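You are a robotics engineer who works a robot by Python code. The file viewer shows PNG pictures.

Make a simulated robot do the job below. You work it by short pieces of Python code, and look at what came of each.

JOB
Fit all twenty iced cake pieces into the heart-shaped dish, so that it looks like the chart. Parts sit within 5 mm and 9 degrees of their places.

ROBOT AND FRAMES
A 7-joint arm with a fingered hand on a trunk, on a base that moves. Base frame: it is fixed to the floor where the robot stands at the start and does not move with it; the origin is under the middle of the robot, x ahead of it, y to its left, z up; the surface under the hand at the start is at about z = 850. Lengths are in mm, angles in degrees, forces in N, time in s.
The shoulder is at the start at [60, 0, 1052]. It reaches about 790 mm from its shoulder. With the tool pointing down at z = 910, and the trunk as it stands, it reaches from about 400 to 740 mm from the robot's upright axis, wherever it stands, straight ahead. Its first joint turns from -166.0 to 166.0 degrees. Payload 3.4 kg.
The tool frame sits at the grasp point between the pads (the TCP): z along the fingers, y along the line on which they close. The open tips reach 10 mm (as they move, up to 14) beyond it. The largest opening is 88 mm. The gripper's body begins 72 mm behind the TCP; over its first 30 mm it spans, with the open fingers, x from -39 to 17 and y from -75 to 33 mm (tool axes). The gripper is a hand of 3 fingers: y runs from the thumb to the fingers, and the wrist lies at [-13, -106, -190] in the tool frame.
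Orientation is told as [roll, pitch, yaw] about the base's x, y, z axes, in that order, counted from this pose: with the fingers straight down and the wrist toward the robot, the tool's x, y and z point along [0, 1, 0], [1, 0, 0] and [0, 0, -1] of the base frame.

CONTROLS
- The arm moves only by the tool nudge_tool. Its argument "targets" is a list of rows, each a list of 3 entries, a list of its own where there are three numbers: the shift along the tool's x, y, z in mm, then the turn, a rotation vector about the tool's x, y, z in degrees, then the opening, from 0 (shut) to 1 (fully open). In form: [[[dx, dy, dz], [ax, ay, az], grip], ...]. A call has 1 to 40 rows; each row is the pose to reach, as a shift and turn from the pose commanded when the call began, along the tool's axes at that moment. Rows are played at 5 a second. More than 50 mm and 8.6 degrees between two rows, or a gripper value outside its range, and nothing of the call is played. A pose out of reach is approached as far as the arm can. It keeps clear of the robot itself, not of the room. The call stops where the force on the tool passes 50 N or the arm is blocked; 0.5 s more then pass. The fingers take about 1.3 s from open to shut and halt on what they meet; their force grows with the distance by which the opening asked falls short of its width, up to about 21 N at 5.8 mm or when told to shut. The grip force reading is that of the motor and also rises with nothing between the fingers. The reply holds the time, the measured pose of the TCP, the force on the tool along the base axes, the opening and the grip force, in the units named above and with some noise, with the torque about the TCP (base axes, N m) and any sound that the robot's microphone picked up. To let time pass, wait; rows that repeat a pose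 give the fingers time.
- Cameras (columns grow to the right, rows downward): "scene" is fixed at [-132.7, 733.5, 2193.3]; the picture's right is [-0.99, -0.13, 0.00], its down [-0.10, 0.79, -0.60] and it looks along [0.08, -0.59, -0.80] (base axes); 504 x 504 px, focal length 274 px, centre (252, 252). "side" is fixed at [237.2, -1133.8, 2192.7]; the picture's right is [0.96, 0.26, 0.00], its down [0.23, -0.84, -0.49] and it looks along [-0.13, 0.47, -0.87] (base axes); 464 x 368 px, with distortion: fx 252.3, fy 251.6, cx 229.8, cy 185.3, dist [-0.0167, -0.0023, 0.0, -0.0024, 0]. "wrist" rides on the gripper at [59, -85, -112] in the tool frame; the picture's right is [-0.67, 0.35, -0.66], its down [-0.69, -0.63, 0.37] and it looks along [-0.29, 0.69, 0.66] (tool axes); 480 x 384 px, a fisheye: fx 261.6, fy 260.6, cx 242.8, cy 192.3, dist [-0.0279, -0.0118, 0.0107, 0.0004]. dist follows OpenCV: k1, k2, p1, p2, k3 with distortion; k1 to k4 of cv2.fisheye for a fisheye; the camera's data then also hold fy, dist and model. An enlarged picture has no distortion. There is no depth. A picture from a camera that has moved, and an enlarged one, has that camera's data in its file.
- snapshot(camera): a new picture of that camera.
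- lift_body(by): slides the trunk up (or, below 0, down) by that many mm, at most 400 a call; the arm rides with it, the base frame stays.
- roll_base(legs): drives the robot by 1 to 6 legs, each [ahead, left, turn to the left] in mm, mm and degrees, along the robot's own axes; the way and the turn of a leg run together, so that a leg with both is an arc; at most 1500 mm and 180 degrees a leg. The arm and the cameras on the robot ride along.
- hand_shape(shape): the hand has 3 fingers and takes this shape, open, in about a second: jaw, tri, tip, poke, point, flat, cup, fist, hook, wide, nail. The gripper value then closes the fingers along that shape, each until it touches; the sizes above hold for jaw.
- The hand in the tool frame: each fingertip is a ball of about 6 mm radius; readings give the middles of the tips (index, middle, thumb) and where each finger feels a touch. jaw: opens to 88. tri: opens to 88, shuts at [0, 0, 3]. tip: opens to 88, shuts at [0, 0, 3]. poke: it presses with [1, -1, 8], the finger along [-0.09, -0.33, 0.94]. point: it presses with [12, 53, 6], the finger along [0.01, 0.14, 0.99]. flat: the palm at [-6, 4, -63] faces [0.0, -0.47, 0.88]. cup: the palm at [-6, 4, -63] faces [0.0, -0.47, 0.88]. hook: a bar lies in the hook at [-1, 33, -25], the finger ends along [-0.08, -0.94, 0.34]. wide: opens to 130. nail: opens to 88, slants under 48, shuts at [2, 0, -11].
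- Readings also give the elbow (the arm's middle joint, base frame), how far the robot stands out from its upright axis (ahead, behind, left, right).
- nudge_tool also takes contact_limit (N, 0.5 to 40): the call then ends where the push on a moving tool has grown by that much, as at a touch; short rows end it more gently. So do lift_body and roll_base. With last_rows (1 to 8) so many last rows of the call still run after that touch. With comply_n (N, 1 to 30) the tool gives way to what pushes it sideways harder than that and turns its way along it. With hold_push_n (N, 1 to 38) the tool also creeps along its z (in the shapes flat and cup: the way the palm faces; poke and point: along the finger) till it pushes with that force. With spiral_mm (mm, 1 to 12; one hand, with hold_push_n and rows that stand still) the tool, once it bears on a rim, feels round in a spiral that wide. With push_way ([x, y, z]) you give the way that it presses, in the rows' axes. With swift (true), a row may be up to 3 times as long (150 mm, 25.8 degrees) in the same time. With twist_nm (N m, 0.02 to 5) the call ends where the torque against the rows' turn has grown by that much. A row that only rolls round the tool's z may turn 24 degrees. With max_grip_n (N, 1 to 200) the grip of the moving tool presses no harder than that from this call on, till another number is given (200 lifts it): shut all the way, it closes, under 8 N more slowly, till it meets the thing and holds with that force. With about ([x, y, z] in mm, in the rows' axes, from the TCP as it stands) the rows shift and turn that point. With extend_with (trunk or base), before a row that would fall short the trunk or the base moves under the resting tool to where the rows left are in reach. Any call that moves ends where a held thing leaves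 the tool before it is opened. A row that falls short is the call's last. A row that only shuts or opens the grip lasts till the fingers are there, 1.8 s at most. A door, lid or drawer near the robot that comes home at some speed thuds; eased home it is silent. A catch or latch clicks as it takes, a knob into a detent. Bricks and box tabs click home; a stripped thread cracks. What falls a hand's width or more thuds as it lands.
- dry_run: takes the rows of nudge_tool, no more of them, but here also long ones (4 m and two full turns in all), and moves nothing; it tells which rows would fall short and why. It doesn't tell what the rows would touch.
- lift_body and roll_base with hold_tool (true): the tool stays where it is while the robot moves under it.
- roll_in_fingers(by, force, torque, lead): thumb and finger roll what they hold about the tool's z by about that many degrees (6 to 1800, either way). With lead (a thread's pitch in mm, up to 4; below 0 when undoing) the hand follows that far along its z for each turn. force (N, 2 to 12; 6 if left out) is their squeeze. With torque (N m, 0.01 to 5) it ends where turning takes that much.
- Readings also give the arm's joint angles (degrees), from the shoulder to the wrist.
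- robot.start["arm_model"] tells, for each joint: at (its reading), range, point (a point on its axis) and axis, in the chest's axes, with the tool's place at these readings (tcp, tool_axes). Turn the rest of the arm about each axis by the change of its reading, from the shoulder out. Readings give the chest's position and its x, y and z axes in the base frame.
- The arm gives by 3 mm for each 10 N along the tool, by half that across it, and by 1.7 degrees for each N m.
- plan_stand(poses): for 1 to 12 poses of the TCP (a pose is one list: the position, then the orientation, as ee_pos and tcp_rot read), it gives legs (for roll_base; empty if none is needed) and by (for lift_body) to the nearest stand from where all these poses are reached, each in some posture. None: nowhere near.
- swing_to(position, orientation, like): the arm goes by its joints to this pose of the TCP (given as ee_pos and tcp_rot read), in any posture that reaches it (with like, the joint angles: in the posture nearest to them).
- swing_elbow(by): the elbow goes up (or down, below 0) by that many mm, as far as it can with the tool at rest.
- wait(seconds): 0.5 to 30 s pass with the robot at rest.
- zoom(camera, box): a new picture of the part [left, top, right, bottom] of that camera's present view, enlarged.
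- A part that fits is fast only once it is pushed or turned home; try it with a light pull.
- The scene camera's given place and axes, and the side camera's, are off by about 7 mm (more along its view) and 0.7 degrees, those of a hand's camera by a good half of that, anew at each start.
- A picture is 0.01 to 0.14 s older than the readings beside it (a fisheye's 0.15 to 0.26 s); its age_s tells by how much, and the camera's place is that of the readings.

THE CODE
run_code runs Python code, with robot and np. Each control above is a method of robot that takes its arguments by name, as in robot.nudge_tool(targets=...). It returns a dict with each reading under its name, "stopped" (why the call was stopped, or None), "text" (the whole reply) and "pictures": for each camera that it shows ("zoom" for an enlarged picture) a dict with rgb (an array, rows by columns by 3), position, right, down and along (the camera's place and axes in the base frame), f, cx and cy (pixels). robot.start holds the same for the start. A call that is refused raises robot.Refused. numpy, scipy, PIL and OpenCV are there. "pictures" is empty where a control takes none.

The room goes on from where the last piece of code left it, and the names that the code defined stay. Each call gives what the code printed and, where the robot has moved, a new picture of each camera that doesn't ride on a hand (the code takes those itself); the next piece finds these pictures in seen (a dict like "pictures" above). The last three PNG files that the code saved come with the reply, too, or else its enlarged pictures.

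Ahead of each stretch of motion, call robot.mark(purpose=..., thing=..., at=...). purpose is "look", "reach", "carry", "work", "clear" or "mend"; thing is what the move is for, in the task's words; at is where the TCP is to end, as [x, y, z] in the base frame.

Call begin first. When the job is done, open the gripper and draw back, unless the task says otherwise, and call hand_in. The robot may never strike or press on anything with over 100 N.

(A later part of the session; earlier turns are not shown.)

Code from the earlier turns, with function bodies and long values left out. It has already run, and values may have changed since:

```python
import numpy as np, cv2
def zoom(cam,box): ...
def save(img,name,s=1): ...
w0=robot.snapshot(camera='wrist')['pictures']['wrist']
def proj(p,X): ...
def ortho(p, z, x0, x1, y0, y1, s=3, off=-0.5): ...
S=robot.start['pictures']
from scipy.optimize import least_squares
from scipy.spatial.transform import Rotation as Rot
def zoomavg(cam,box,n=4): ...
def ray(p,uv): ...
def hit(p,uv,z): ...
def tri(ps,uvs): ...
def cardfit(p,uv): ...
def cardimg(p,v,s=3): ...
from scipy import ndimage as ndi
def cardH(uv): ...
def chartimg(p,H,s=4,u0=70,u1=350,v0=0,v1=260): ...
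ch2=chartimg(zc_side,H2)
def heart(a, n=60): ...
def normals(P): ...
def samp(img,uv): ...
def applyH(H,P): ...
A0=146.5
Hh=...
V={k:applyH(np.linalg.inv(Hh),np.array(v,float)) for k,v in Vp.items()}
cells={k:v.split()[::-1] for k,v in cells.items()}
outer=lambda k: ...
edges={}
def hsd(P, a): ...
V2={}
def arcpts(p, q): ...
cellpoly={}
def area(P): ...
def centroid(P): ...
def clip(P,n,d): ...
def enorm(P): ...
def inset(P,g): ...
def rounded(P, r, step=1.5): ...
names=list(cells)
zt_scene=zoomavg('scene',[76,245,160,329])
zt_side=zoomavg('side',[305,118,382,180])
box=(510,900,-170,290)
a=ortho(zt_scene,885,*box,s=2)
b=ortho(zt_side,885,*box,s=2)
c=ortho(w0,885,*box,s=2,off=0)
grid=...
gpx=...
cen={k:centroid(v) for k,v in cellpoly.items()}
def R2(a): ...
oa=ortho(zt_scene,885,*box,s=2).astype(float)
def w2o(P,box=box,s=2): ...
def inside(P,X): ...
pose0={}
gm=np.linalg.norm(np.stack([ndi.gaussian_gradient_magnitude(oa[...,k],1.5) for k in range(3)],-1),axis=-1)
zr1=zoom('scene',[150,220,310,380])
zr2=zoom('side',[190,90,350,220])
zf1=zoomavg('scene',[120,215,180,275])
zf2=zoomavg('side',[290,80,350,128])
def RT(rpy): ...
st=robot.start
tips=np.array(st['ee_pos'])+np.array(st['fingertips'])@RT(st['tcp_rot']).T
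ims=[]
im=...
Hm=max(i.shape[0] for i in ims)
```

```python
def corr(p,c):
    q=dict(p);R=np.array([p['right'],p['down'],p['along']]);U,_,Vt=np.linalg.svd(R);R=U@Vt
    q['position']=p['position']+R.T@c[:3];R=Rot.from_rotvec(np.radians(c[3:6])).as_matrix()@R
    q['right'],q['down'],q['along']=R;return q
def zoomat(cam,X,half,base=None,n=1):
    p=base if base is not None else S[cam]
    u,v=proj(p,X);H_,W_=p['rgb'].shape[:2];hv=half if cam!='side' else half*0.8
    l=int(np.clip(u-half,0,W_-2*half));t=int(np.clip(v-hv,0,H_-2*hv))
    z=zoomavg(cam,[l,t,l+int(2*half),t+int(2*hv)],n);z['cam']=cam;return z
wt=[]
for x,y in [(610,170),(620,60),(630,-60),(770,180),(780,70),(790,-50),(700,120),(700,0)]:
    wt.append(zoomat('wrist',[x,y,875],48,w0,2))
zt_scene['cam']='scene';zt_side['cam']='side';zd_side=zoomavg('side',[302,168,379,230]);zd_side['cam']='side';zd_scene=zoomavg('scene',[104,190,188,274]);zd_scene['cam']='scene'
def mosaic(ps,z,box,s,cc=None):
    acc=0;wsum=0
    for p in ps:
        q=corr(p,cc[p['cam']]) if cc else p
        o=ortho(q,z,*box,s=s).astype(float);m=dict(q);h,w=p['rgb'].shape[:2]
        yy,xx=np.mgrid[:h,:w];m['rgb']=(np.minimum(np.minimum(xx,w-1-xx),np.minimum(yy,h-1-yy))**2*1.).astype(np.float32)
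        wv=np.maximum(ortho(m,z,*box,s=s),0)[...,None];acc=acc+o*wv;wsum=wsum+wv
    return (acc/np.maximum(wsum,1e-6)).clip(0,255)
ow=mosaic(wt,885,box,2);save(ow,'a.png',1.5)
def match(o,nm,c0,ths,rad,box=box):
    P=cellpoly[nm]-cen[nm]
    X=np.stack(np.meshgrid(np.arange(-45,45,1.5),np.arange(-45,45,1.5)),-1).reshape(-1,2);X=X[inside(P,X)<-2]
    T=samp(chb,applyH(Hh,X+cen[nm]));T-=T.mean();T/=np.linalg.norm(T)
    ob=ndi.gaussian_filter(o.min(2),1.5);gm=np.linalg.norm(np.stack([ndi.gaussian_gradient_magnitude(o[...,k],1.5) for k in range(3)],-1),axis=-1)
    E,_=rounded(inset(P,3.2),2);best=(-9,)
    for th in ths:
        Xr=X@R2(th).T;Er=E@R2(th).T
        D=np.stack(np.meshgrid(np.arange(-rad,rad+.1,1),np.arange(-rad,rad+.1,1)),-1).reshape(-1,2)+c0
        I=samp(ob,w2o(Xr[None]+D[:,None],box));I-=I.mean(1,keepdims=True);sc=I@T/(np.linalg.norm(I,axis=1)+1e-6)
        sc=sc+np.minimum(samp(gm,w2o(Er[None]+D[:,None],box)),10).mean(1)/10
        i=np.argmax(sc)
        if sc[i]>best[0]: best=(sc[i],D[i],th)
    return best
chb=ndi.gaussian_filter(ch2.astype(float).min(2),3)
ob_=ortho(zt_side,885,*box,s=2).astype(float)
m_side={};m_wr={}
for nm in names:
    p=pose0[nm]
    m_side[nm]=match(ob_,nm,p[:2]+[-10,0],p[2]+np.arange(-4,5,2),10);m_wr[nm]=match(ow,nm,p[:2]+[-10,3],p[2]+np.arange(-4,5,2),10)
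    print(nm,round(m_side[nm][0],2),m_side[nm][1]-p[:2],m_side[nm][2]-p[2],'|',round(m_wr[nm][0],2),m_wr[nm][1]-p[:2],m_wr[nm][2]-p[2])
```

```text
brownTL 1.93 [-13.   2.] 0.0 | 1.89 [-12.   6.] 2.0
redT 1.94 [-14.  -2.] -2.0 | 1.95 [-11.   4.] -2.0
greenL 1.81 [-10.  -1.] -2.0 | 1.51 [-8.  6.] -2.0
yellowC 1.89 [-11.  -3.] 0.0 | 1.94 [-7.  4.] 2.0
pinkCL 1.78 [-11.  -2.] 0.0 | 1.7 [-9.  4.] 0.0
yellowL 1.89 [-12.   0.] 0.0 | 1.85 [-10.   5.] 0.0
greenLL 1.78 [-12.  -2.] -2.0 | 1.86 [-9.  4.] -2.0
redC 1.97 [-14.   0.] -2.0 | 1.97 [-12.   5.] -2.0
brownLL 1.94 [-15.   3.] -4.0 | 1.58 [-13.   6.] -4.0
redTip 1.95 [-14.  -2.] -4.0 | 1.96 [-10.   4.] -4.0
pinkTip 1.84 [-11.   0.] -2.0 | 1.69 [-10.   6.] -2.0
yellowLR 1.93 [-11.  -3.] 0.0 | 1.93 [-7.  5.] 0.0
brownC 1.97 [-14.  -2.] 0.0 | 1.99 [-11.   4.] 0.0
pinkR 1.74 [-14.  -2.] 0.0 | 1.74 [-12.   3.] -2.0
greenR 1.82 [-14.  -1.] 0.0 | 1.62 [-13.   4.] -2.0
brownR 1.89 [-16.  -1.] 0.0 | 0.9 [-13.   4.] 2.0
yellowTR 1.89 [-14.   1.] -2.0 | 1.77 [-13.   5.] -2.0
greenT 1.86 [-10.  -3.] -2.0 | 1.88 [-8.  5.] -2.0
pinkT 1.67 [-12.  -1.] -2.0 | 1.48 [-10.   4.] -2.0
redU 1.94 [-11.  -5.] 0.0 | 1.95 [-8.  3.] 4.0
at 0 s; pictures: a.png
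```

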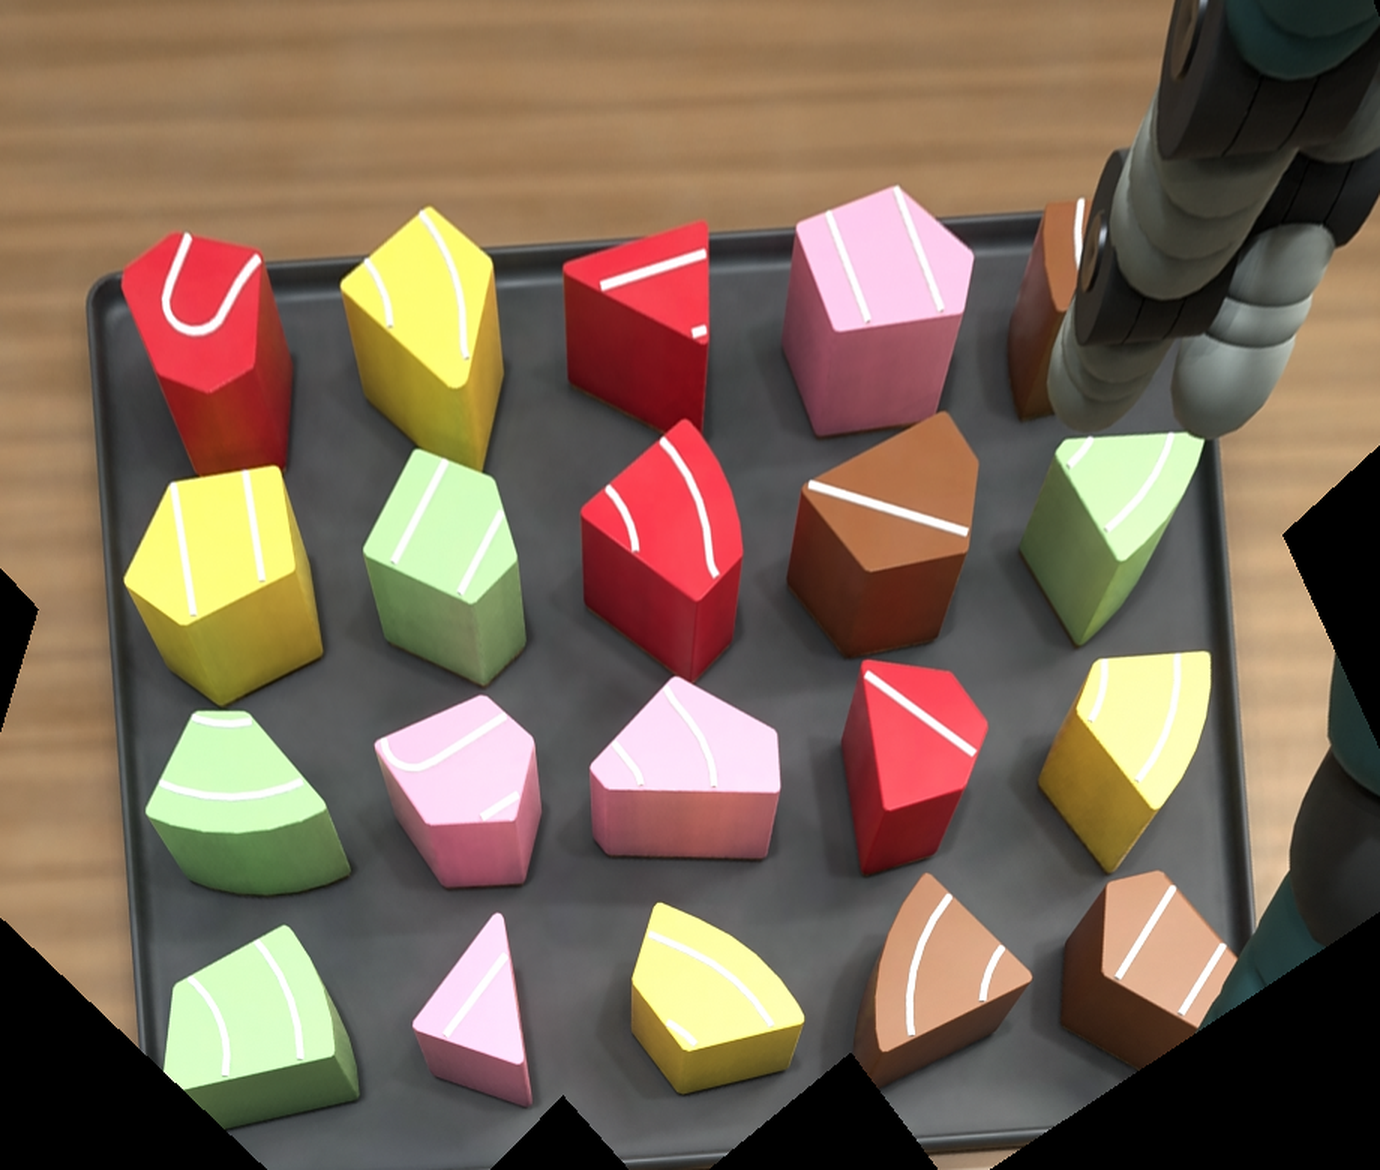

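```python
camn=['scene','side','wrist']
PRI=dict(scene=np.r_[5,5,10,.5,.5,.5],side=np.r_[5,5,10,.5,.5,.5],wrist=np.r_[2.5,2.5,4,.3,.3,.3])
fobs=[(zf1,'scene',tips[2],np.array([635,698])/2),(zf1,'scene',tips[0],np.array([297,678])/2),(zf1,'scene',tips[1],np.array([313,637])/2),(zf2,'side',tips[2],np.array([323,578])/2),(zf2,'side',tips[1],np.array([588,650])/2)]
pobs=[]
for i,nm in enumerate(names):
    pobs.append((zt_scene,'scene',i,proj(zt_scene,np.r_[pose0[nm][:2],885])))
    pobs.append((zt_side,'side',i,proj(zt_side,np.r_[m_side[nm][1],885])))
    if nm!='brownR': pobs.append((wt[6],'wrist',i,proj(wt[6],np.r_[m_wr[nm][1],885])))
def f(v):
    cc={c:v[6*i:6*i+6] for i,c in enumerate(camn)};z=v[18];xy=v[19:].reshape(-1,2)
    r=[cc[c]/PRI[c] for c in camn];q={id(p):corr(p,cc[c]) for p,c in ((zt_scene,'scene'),(zt_side,'side'),(wt[6],'wrist'),(zf1,'scene'),(zf2,'side'))}
    for p,c,i,uv in pobs: r.append((proj(q[id(p)],np.r_[xy[i],z])-uv)/(0.6 if c!='wrist' else 1.5))
    for p,c,X,uv in fobs: r.append((proj(q[id(p)],X)-uv)/2.5)
    return np.concatenate(r)
r=least_squares(f,np.r_[np.zeros(18),885,np.array([pose0[n][:2] for n in names]).ravel()])
CC={c:r.x[6*i:6*i+6] for i,c in enumerate(camn)};ZT=r.x[18];print({k:v.round(2) for k,v in CC.items()},ZT,r.fun[18:].std(),r.fun[-10:].round(1))
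pose={nm:np.r_[r.x[19:].reshape(-1,2)[i],np.mean([pose0[nm][2],m_side[nm][2],m_wr[nm][2]])] for i,nm in enumerate(names)}
model={nm:rounded(inset(cellpoly[nm]-cen[nm],3.2),2.0,2.0) for nm in names}  # inset 1.2
GAP0=1.2
def fimg(p):
    if 'f32' not in p: p['f32']=ndi.gaussian_filter(p['rgb'].astype(np.float32),(.7,.7,0))
    return p['f32']
def measure(p,q,X,Nw,rng,minc=4):
    # X model points, Nw outward normals (world); returns uv, image normal, px per mm, ok, contrast
    uv=proj(q,X);T=np.c_[-Nw[:,1],Nw[:,0],np.zeros(len(Nw))] if Nw.shape[1]==2 else Nw
    t=proj(q,X+T*.5)-uv;t/=np.linalg.norm(t,axis=1,keepdims=True);n=np.c_[t[:,1],-t[:,0]]
    if Nw.shape[1]==2:
        sg=((proj(q,X+np.c_[Nw,np.zeros(len(Nw))]*.5)-uv)*n).sum(1);n*=np.sign(sg)[:,None]
    k=q['f']/((X-q['position'])@q['along'])
    ts=np.linspace(-1,1,41)[None]*np.maximum(rng*k,2.5)[:,None]
    img=fimg(p);pp=uv[:,None]+ts[...,None]*n[:,None]
    prof=sum(samp(img,pp+o*t[:,None]) for o in (-1,0,1))/3
    g_=np.linalg.norm(np.gradient(prof,axis=1),axis=-1)/(ts[:,1]-ts[:,0])[:,None];g_=ndi.gaussian_filter1d(g_,1.5,axis=1)
    i=np.argmax(g_,1);ok=(i>1)&(i<39);i=np.clip(i,1,39);a=np.arange(len(i))
    den=g_[a,i-1]-2*g_[a,i]+g_[a,i+1];sub=np.clip(.5*(g_[a,i-1]-g_[a,i+1])/np.minimum(den,-1e-6),-.5,.5)
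    d=ts[a,i]+sub*(ts[:,1]-ts[:,0]);h,w=img.shape[:2]
    ok&=(g_[a,i]>minc)&(pp[...,0].min(1)>2)&(pp[...,0].max(1)<w-2)&(pp[...,1].min(1)>2)&(pp[...,1].max(1)<h-2)&(k>0)
    white=(prof.min(-1).max(1)>225)&((prof.max(-1)-prof.min(-1)).min(1)<25)
    return uv+d[:,None]*n,n,k,ok,white,prof
def ppts(nm,ps,z,dg=0,sc=1):
    E,N_=model[nm];R=R2(ps[2]);return np.c_[(E*sc-dg*N_)@R.T+ps[:2],np.full(len(E),z)],N_@R.T
def occluded(X,C,poses,zt,skip=None):
    # rays from X to the camera through other pieces
    occ=np.zeros(len(X),bool)
    for nm,ps in poses.items():
        if nm==skip or np.linalg.norm(ps[:2]-X[:,:2].mean(0))>140: continue
        P=(cellpoly[nm]-cen[nm])@R2(ps[2]).T+ps[:2]
        for fr in np.linspace(0.1,1,6):
            t=fr*(zt-X[:,2])/(C[2]-X[:,2]);occ|=(inside(P,(X+(C-X)*t[:,None])[:,:2])<1.5)&(t>0)
    return occ
ZB=ZT-35;DG=0;DGB=0;SC=1
pics=[zt_scene,zt_side]+wt
for it,rng in enumerate([3,2,1.5,1.2]):
    obs=[]
    for p in pics:
        q=corr(p,CC[p['cam']])
        for i,nm in enumerate(names):
            if p['cam']=='wrist' and nm=='brownR': continue
            X,Nw=ppts(nm,pose[nm],ZT,DG,SC);uv,n,k,ok,wh,_=measure(p,q,X,Nw,rng);ok&=~wh
            if ok.sum()>5: obs.append((p,i,0,np.where(ok)[0],uv[ok],n[ok],k[ok]))
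            X,Nw=ppts(nm,pose[nm],ZB,DGB,SC);uv,n,k,ok,wh,_=measure(p,q,X,Nw,rng*2 if it<2 else rng)
            d=q['position'][:2]-X[:,:2];ok&=((d*Nw).sum(1)/np.linalg.norm(d,axis=1)>.3)&~occluded(X,q['position'],pose,ZT,nm)
            if ok.sum()>5: obs.append((p,i,1,np.where(ok)[0],uv[ok],n[ok],k[ok]))
    def f(v):
        cc={c:v[6*i:6*i+6] for i,c in enumerate(camn)};zt,zb,dg,dgb,sc=v[18:23];ps=v[23:].reshape(-1,3)
        r=[cc[c]/PRI[c] for c in camn];q={id(p):corr(p,cc[p['cam']]) for p in pics}
        XX=[[ppts(nm,ps[i],zt,dg,sc)[0] for i,nm in enumerate(names)],[ppts(nm,ps[i],zb,dgb,sc)[0] for i,nm in enumerate(names)]]
        for p,c,X,uv in fobs: r.append((proj(corr(p,cc[c]),X)-uv)/2.5)
        for p,i,b,idx,uv,n,k in obs:
            e=((proj(q[id(p)],XX[b][i][idx])-uv)*n).sum(1)/k/.3;r.append(.3*np.sign(e)*np.sqrt(np.log1p(e*e)))
        return np.concatenate(r)
    r=least_squares(f,np.r_[np.concatenate([CC[c] for c in camn]),ZT,ZB,DG,DGB,SC,np.array([pose[n] for n in names]).ravel()],x_scale='jac',max_nfev=8)
    v=r.x;CC={c:v[6*i:6*i+6] for i,c in enumerate(camn)};ZT,ZB,DG,DGB,SC=v[18:23];pose={nm:v[23:].reshape(-1,3)[i] for i,nm in enumerate(names)}
    print({k:v.round(2) for k,v in CC.items()},v[18:23].round(3),r.fun[28:].std(),len(r.fun))
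```

```text
{'scene': array([ 0.64, -1.78,  1.87,  0.3 , -0.29, -0.44]), 'side': array([ 0.69,  0.55,  1.25, -0.15, -0.07,  0.19]), 'wrist': array([ 1.56,  0.24, -1.  ,  0.02, -0.27,  0.17])} 890.9487108552233 0.42976607847941634 [-0.2 -0.6  0.4 -0.2 -0.2  0.3  0.1 -0.1 -0.2  0.1]
{'scene': array([ 1.79, -2.16,  4.14,  0.32, -0.21, -0.45]), 'side': array([-0.58,  0.54,  2.7 , -0.11, -0.16,  0.3 ]), 'wrist': array([ 1.51, -0.61, -0.73,  0.05, -0.27,  0.19])} [ 8.91023e+02  8.59627e+02 -6.64000e-01 -7.01000e-01  9.45000e-01] 0.21088319759864274 10040
{'scene': array([ 1.67, -1.98,  4.07,  0.31, -0.22, -0.44]), 'side': array([-0.43,  0.64,  2.52, -0.11, -0.15,  0.3 ]), 'wrist': array([ 1.53, -0.63, -0.79,  0.05, -0.27,  0.19])} [ 8.91033e+02  8.59639e+02 -6.38000e-01 -6.66000e-01  9.47000e-01] 0.195723414525013 10345
{'scene': array([ 1.78, -1.95,  4.17,  0.31, -0.21, -0.45]), 'side': array([-0.48,  0.49,  2.46, -0.11, -0.15,  0.3 ]), 'wrist': array([ 1.53, -0.6 , -0.74,  0.05, -0.27,  0.19])} [ 8.91027e+02  8.59661e+02 -6.36000e-01 -6.75000e-01  9.47000e-01] 0.18675498033001864 10476
{'scene': array([ 1.73, -1.81,  4.14,  0.3 , -0.21, -0.45]), 'side': array([-0.41,  0.57,  2.42, -0.11, -0.15,  0.3 ]), 'wrist': array([ 1.55, -0.61, -0.78,  0.05, -0.27,  0.19])} [ 8.91048e+02  8.59688e+02 -6.38000e-01 -6.76000e-01  9.47000e-01] 0.18274087186048643 10509
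at 0 s; pictures: none, as the robot has not moved
```

```python
def drawp(p,q,polys,s=2,col=(0,255,255),closed=True):
    im=cv2.resize(p['rgb'],None,fx=s,fy=s,interpolation=cv2.INTER_CUBIC)
    for X in polys: 
        for uv in proj(q,X)*s-.5:
            if abs(uv).max()<5000: cv2.circle(im,tuple(np.int32(uv*16)),14,col,-1,cv2.LINE_AA,4)
    return im
zz=zoomat('wrist',np.r_[pose['yellowL'][:2],875],34,w0,4)
q=corr(zz,CC['wrist'])
save(np.hstack([cv2.resize(zz['rgb'],None,fx=2,fy=2,interpolation=cv2.INTER_CUBIC),drawp(zz,q,[ppts('yellowL',pose['yellowL'],ZT,DG,SC)[0],ppts('yellowL',pose['yellowL'],ZB,DGB,SC)[0]])]),'a.png')
dbox=(560,880,-480,-150)
zdw=zoomat('wrist',[640,-340,870],48,w0,2)
for zr in (875,):
    save(np.hstack([ortho(corr(zd_side,CC['side']),zr,*dbox,s=2),ortho(corr(zd_scene,CC['scene']),zr,*dbox,s=2),ortho(corr(zdw,CC['wrist']),zr,*dbox,s=2)]),'b.png')
save(zdw['rgb'],'c.png',2)
```

```text
at 0 s; pictures: a.png, b.png, c.png
```

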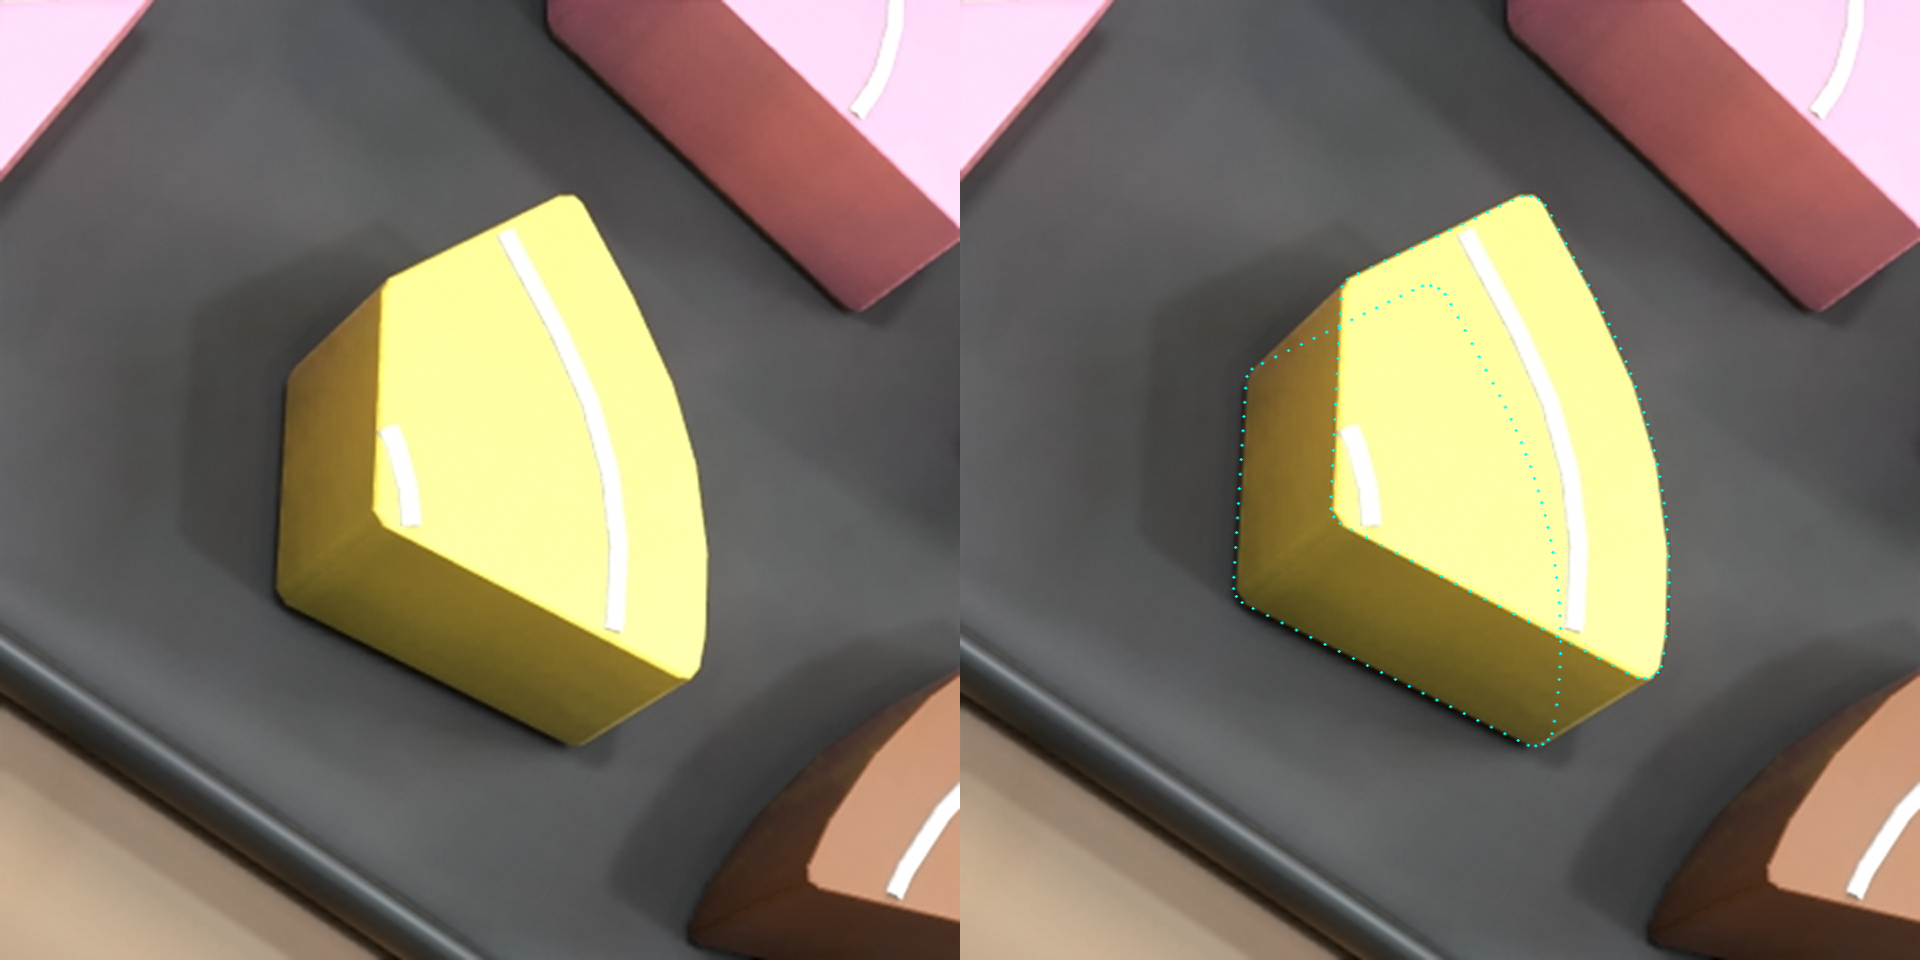

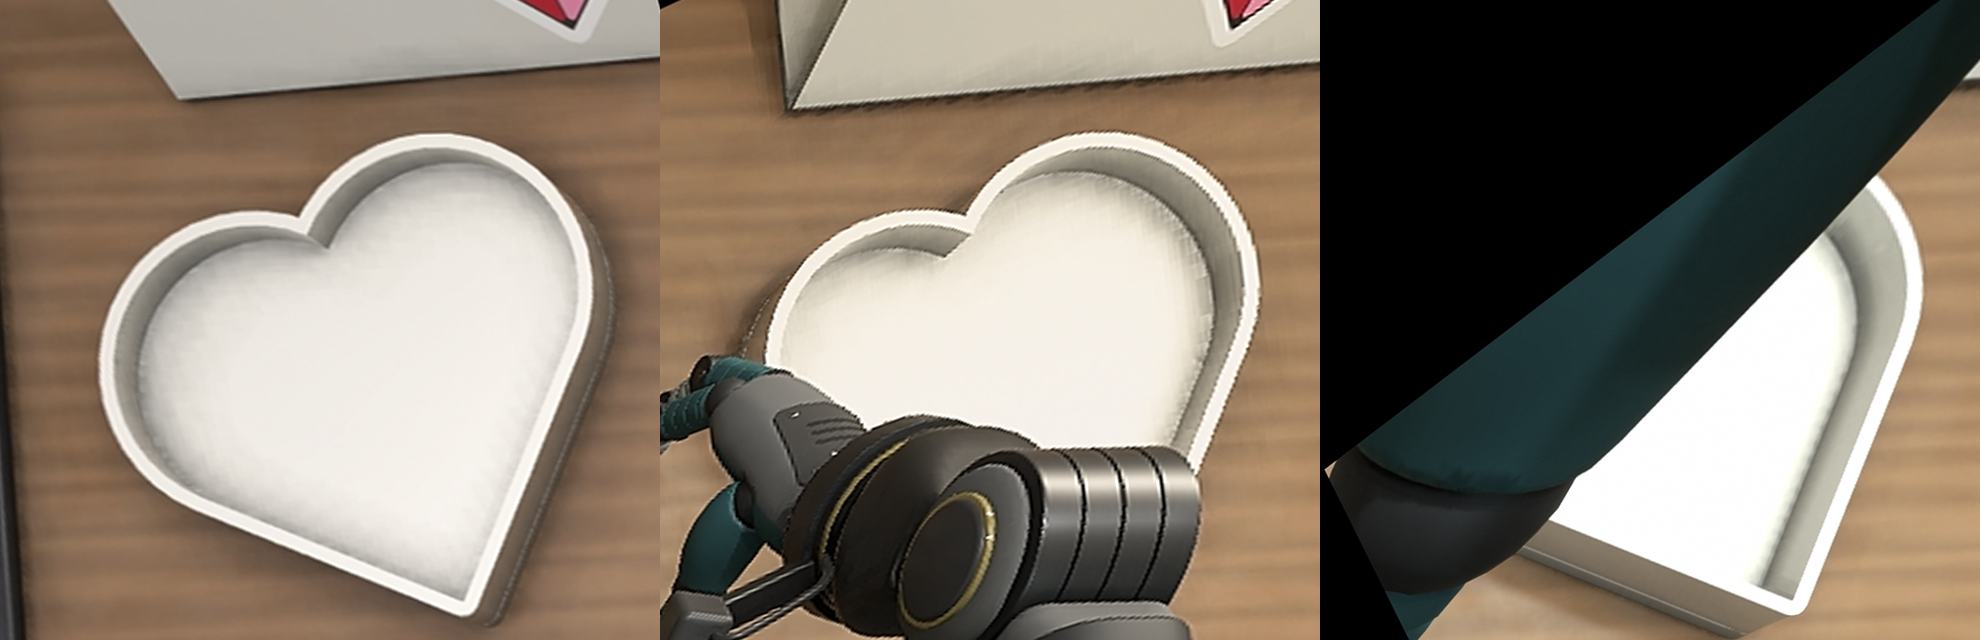

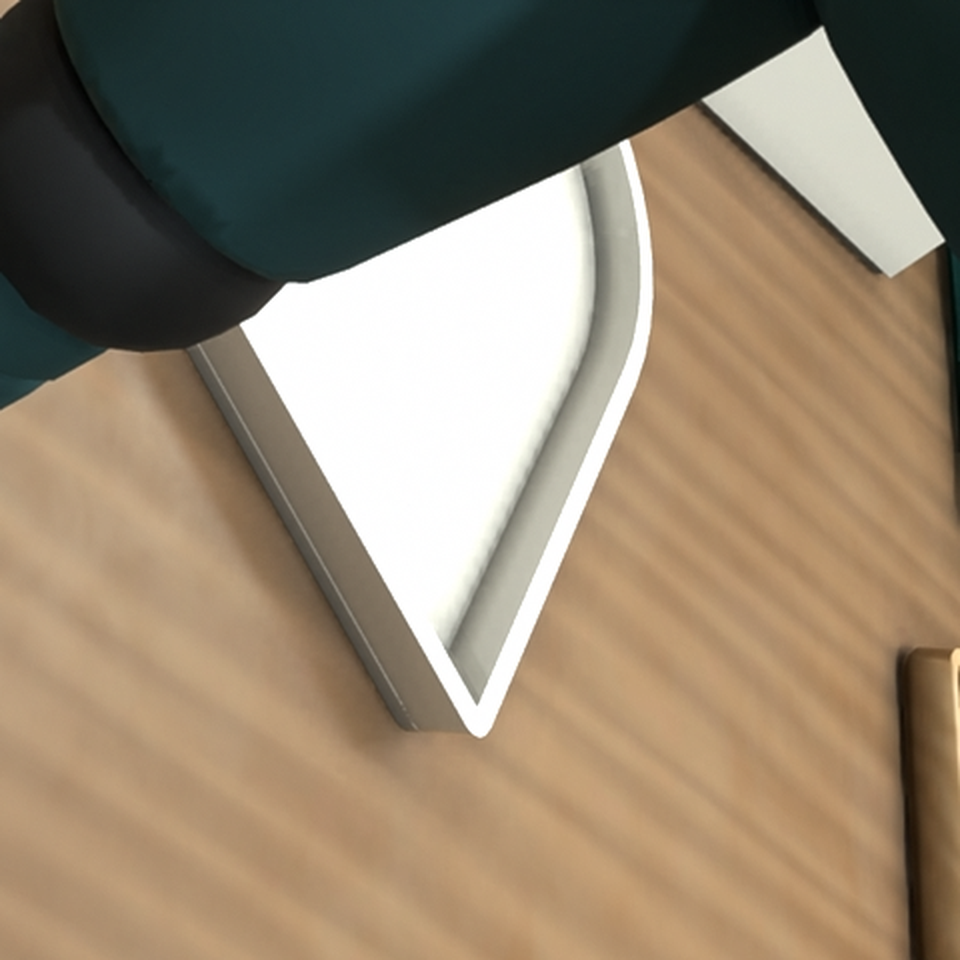

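```python
AH=A0*SC
def dpts(dp,off,z,a=None):
    a=a or AH;P=heart(a,40);N_=normals(P);ok=(np.linalg.norm(P,axis=1)>8)&(np.linalg.norm(P-[0,a*2**.5],axis=1)>12)
    P=P[ok];N_=N_[ok];R=R2(dp[2]);return np.c_[(P+off*N_)@R.T+dp[:2],np.full(len(P),z)],N_@R.T
tip=np.array([880-601/2,-150-467/2]);notch=np.array([880-233/2,-150-305/2]);d=notch-tip
DP=np.r_[tip,np.degrees(np.arctan2(d[1],d[0]))-90];print(DP,np.linalg.norm(d),AH*2**.5)
zdw['cam']='wrist'
dv=np.array([0.8,6.8,876,858,AH])  # inner off, outer off, z rim, z floor, a
def robust(e,s=.3): e=e/s;return np.sign(e)*np.sqrt(np.log1p(e*e))
for it,rng in enumerate([3,2.5,1.5,1.2]):
    dobs=[]
    for p in (zd_side,zd_scene,zdw):
        q=corr(p,CC[p['cam']])
        for kind in range(3):
            X,Nw=dpts(DP,dv[[0,1,0][kind]],dv[[2,2,3][kind]],dv[4]);uv,n,k,ok,wh,prof=measure(p,q,X,Nw,rng)
            ok&=prof.min(-1).max(1)>150
            dd=q['position'][:2]-X[:,:2];fac=(dd*Nw).sum(1)/np.linalg.norm(dd,axis=1)
            if kind!=1: ok&=fac<-.3
            dobs.append((p,q,kind,ok,uv,n,k))
    def f(v):
        return np.concatenate([robust((((proj(q,dpts(v[:3],v[3+[0,1,0][kind]],v[3+[2,2,3][kind]],v[7])[0])-uv)*n).sum(1)/k)[ok]) for p,q,kind,ok,uv,n,k in dobs]+[[(v[7]-AH)/.05]])
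    r=least_squares(f,np.r_[DP,dv],x_scale='jac');DP=r.x[:3];dv=r.x[3:];print(DP.round(2),dv.round(2),r.fun.std(),len(r.fun))
ims=[drawp(p,corr(p,CC[p['cam']]),[dpts(DP,dv[0],dv[2])[0],dpts(DP,dv[1],dv[2])[0],dpts(DP,dv[0],dv[3])[0]],col=(255,0,0)) for p in (zd_side,zd_scene,zdw)]
for i,n_ in zip(ims,'abc'): save(i,n_+'.png')
for p,q,kind,ok,uv,n,k in dobs:
    e=(((proj(q,dpts(DP,dv[[0,1,0][kind]],dv[[2,2,3][kind]],dv[4])[0])-uv)*n).sum(1)/k)[ok];print(p['cam'],kind,len(e),np.median(e).round(2),np.median(np.abs(e)).round(2))
```

```text
[ 579.5        -383.5         -66.24007102] 201.03979705520993 196.25235572188657
[ 579.68 -382.47  -66.83] [  1.1    8.45 877.35 859.43 138.85] 0.5657463168977056 732
[ 579.67 -382.45  -66.84] [  1.11   8.46 877.35 859.44 138.86] 0.5487119395090131 809
[ 579.67 -382.46  -66.83] [  1.11   8.46 877.35 859.45 138.86] 0.5474674834538859 807
[ 579.67 -382.46  -66.83] [  1.11   8.46 877.35 859.45 138.86] 0.5475066505256566 807
side 0 81 -0.08 0.16
side 1 196 0.04 0.1
side 2 51 0.01 0.13
scene 0 81 0.09 0.12
scene 1 119 0.05 0.15
scene 2 64 -0.02 0.1
wrist 0 61 -0.05 0.07
wrist 1 95 -0.15 0.15
wrist 2 58 0.06 0.12
at 0 s; pictures: a.png, b.png, c.png
```

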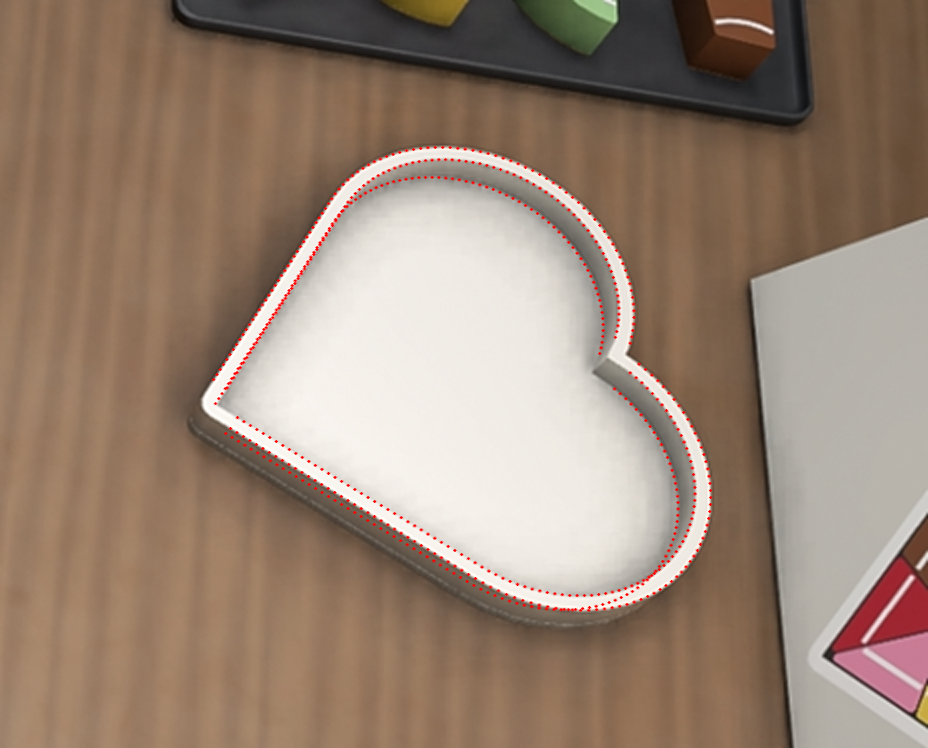

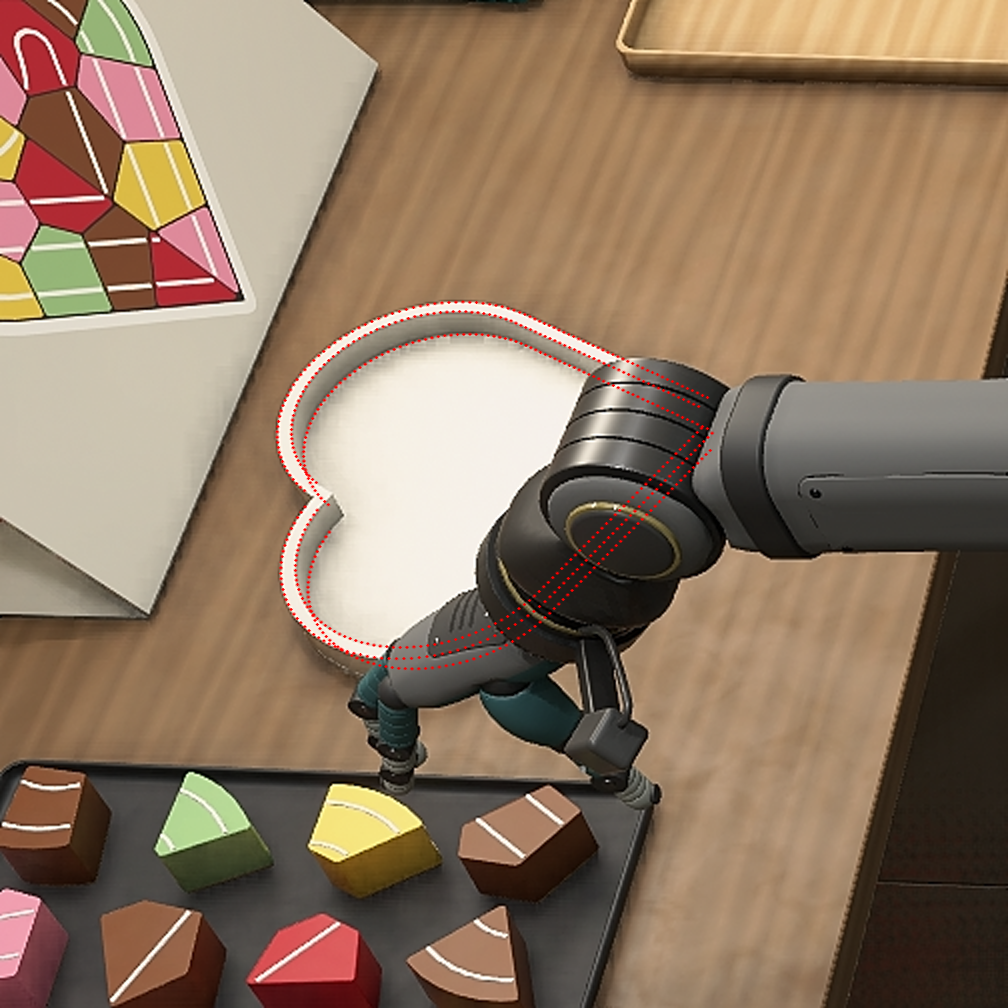

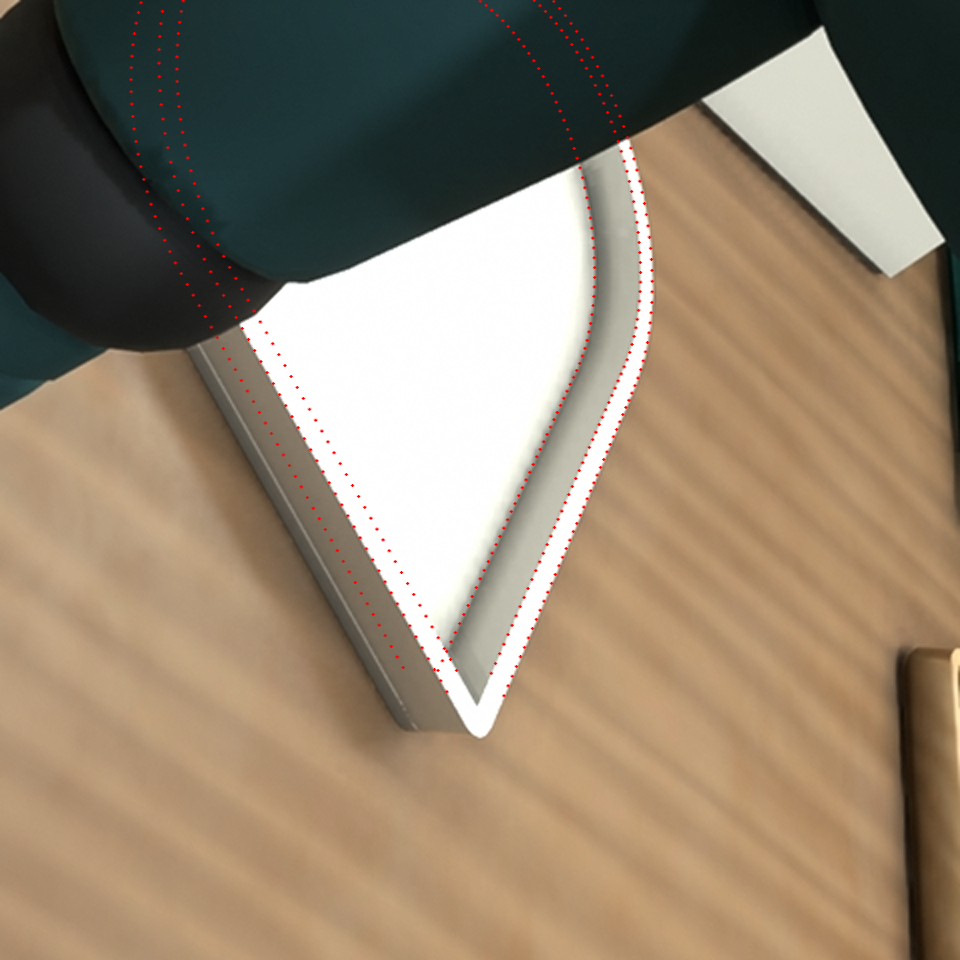

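```python
q1=corr(zr1,CC['scene']);q2=corr(zr2,CC['side'])
for nme,a,b in [('plat FL',(349,578),(464,157)),('plat FR',(418,295),(414,336))]:
    X=tri([q1,q2],[np.array(a)/2,np.array(b)/2]);print(nme,X.round(),(proj(q1,X)*2-a).round(),(proj(q2,X)*2-b).round())
print('plat bottom',[ (z,(proj(q2,[X[0],X[1],z])*2).round()) for z in (830,820,810)])
print('table edge scene',hit(q1,np.array([[200,100],[105,510],[2,910]])/2,854).round())
print('table edge side',hit(q2,np.array([[652,60],[627,400],[605,740]])/2,854).round())
print('leg foot',hit(q1,np.array([[240,985]])/2,0).round(),hit(q2,np.array([[533,498],[555,503]])/2,0).round())
print('base front',hit(q1,np.array([[387,790]])/2,200).round(),hit(q2,np.array([[437,500],[405,650]])/2,200).round())
zl=zoom('scene',[160,130,260,230]);save(zl['rgb'],'a.png',1.5)
ql=corr(zl,CC['scene']);print(hit(ql,np.array([(207-160)*5.04,(201-130)*5.04]),0))
zl2=zoom('side',[250,200,400,368]);save(zl2['rgb'],'b.png',2)
print({k:v.round(1) for k,v in pose.items()})
```

```text
plat FL [174. 181. 892.] [-0.  0.] [-0.  0.]
plat FR [173. -99. 885.] [ 1. -0.] [ 1. -0.]
plat bottom [(830, array([410., 365.])), (820, array([409., 370.])), (810, array([408., 375.]))]
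table edge scene [[ 446. -323.  854.]
 [ 403.  129.  854.]
 [ 380.  454.  854.]]
table edge side [[ 379.  460.  854.]
 [ 423.  -98.  854.]
 [ 458. -517.  854.]]
leg foot [[399. 326.   0.]] [[409. 304.   0.]
 [448. 304.   0.]]
base front [[237. 139. 200.]] [[ 243.  126.  200.]
 [ 250. -151.  200.]]
[  669.72371385 -1539.27840847     0.        ]
{'brownTL': array([576.7, -24.1, 320.5]), 'redT': array([726.6,  63.1, 226.6]), 'greenL': array([559.9, 203.2, 127.6]), 'yellowC': array([798.4, 144.5,  41.4]), 'pinkCL': array([643.2, 133.1, 347.9]), 'yellowL': array([571.2,  51.7, 111.6]), 'greenLL': array([720.8, 138.8, 198. ]), 'redC': array([654.5, -18.3,  98.8]), 'brownLL': array([582.4, -99.7,  13.4]), 'redTip': array([804.2,  69. , 152.8]), 'pinkTip': array([565.7, 127.3,  98.3]), 'yellowLR': array([715.2, 214.6, 324.1]), 'brownC': array([731.8, -12.4, 208.5]), 'pinkR': array([809.6,  -6.9, 155.4]), 'greenR': array([737.7, -88.3, 267.4]), 'brownR': array([815.1, -82.6,  88.6]), 'yellowTR': array([659.9, -94. , 203. ]), 'greenT': array([637.7, 209. ,  82.3]), 'pinkT': array([648.8,  57.3,  -1.1]), 'redU': array([792.7, 220.2, 113.8])}
at 0 s; pictures: a.png, b.png
```

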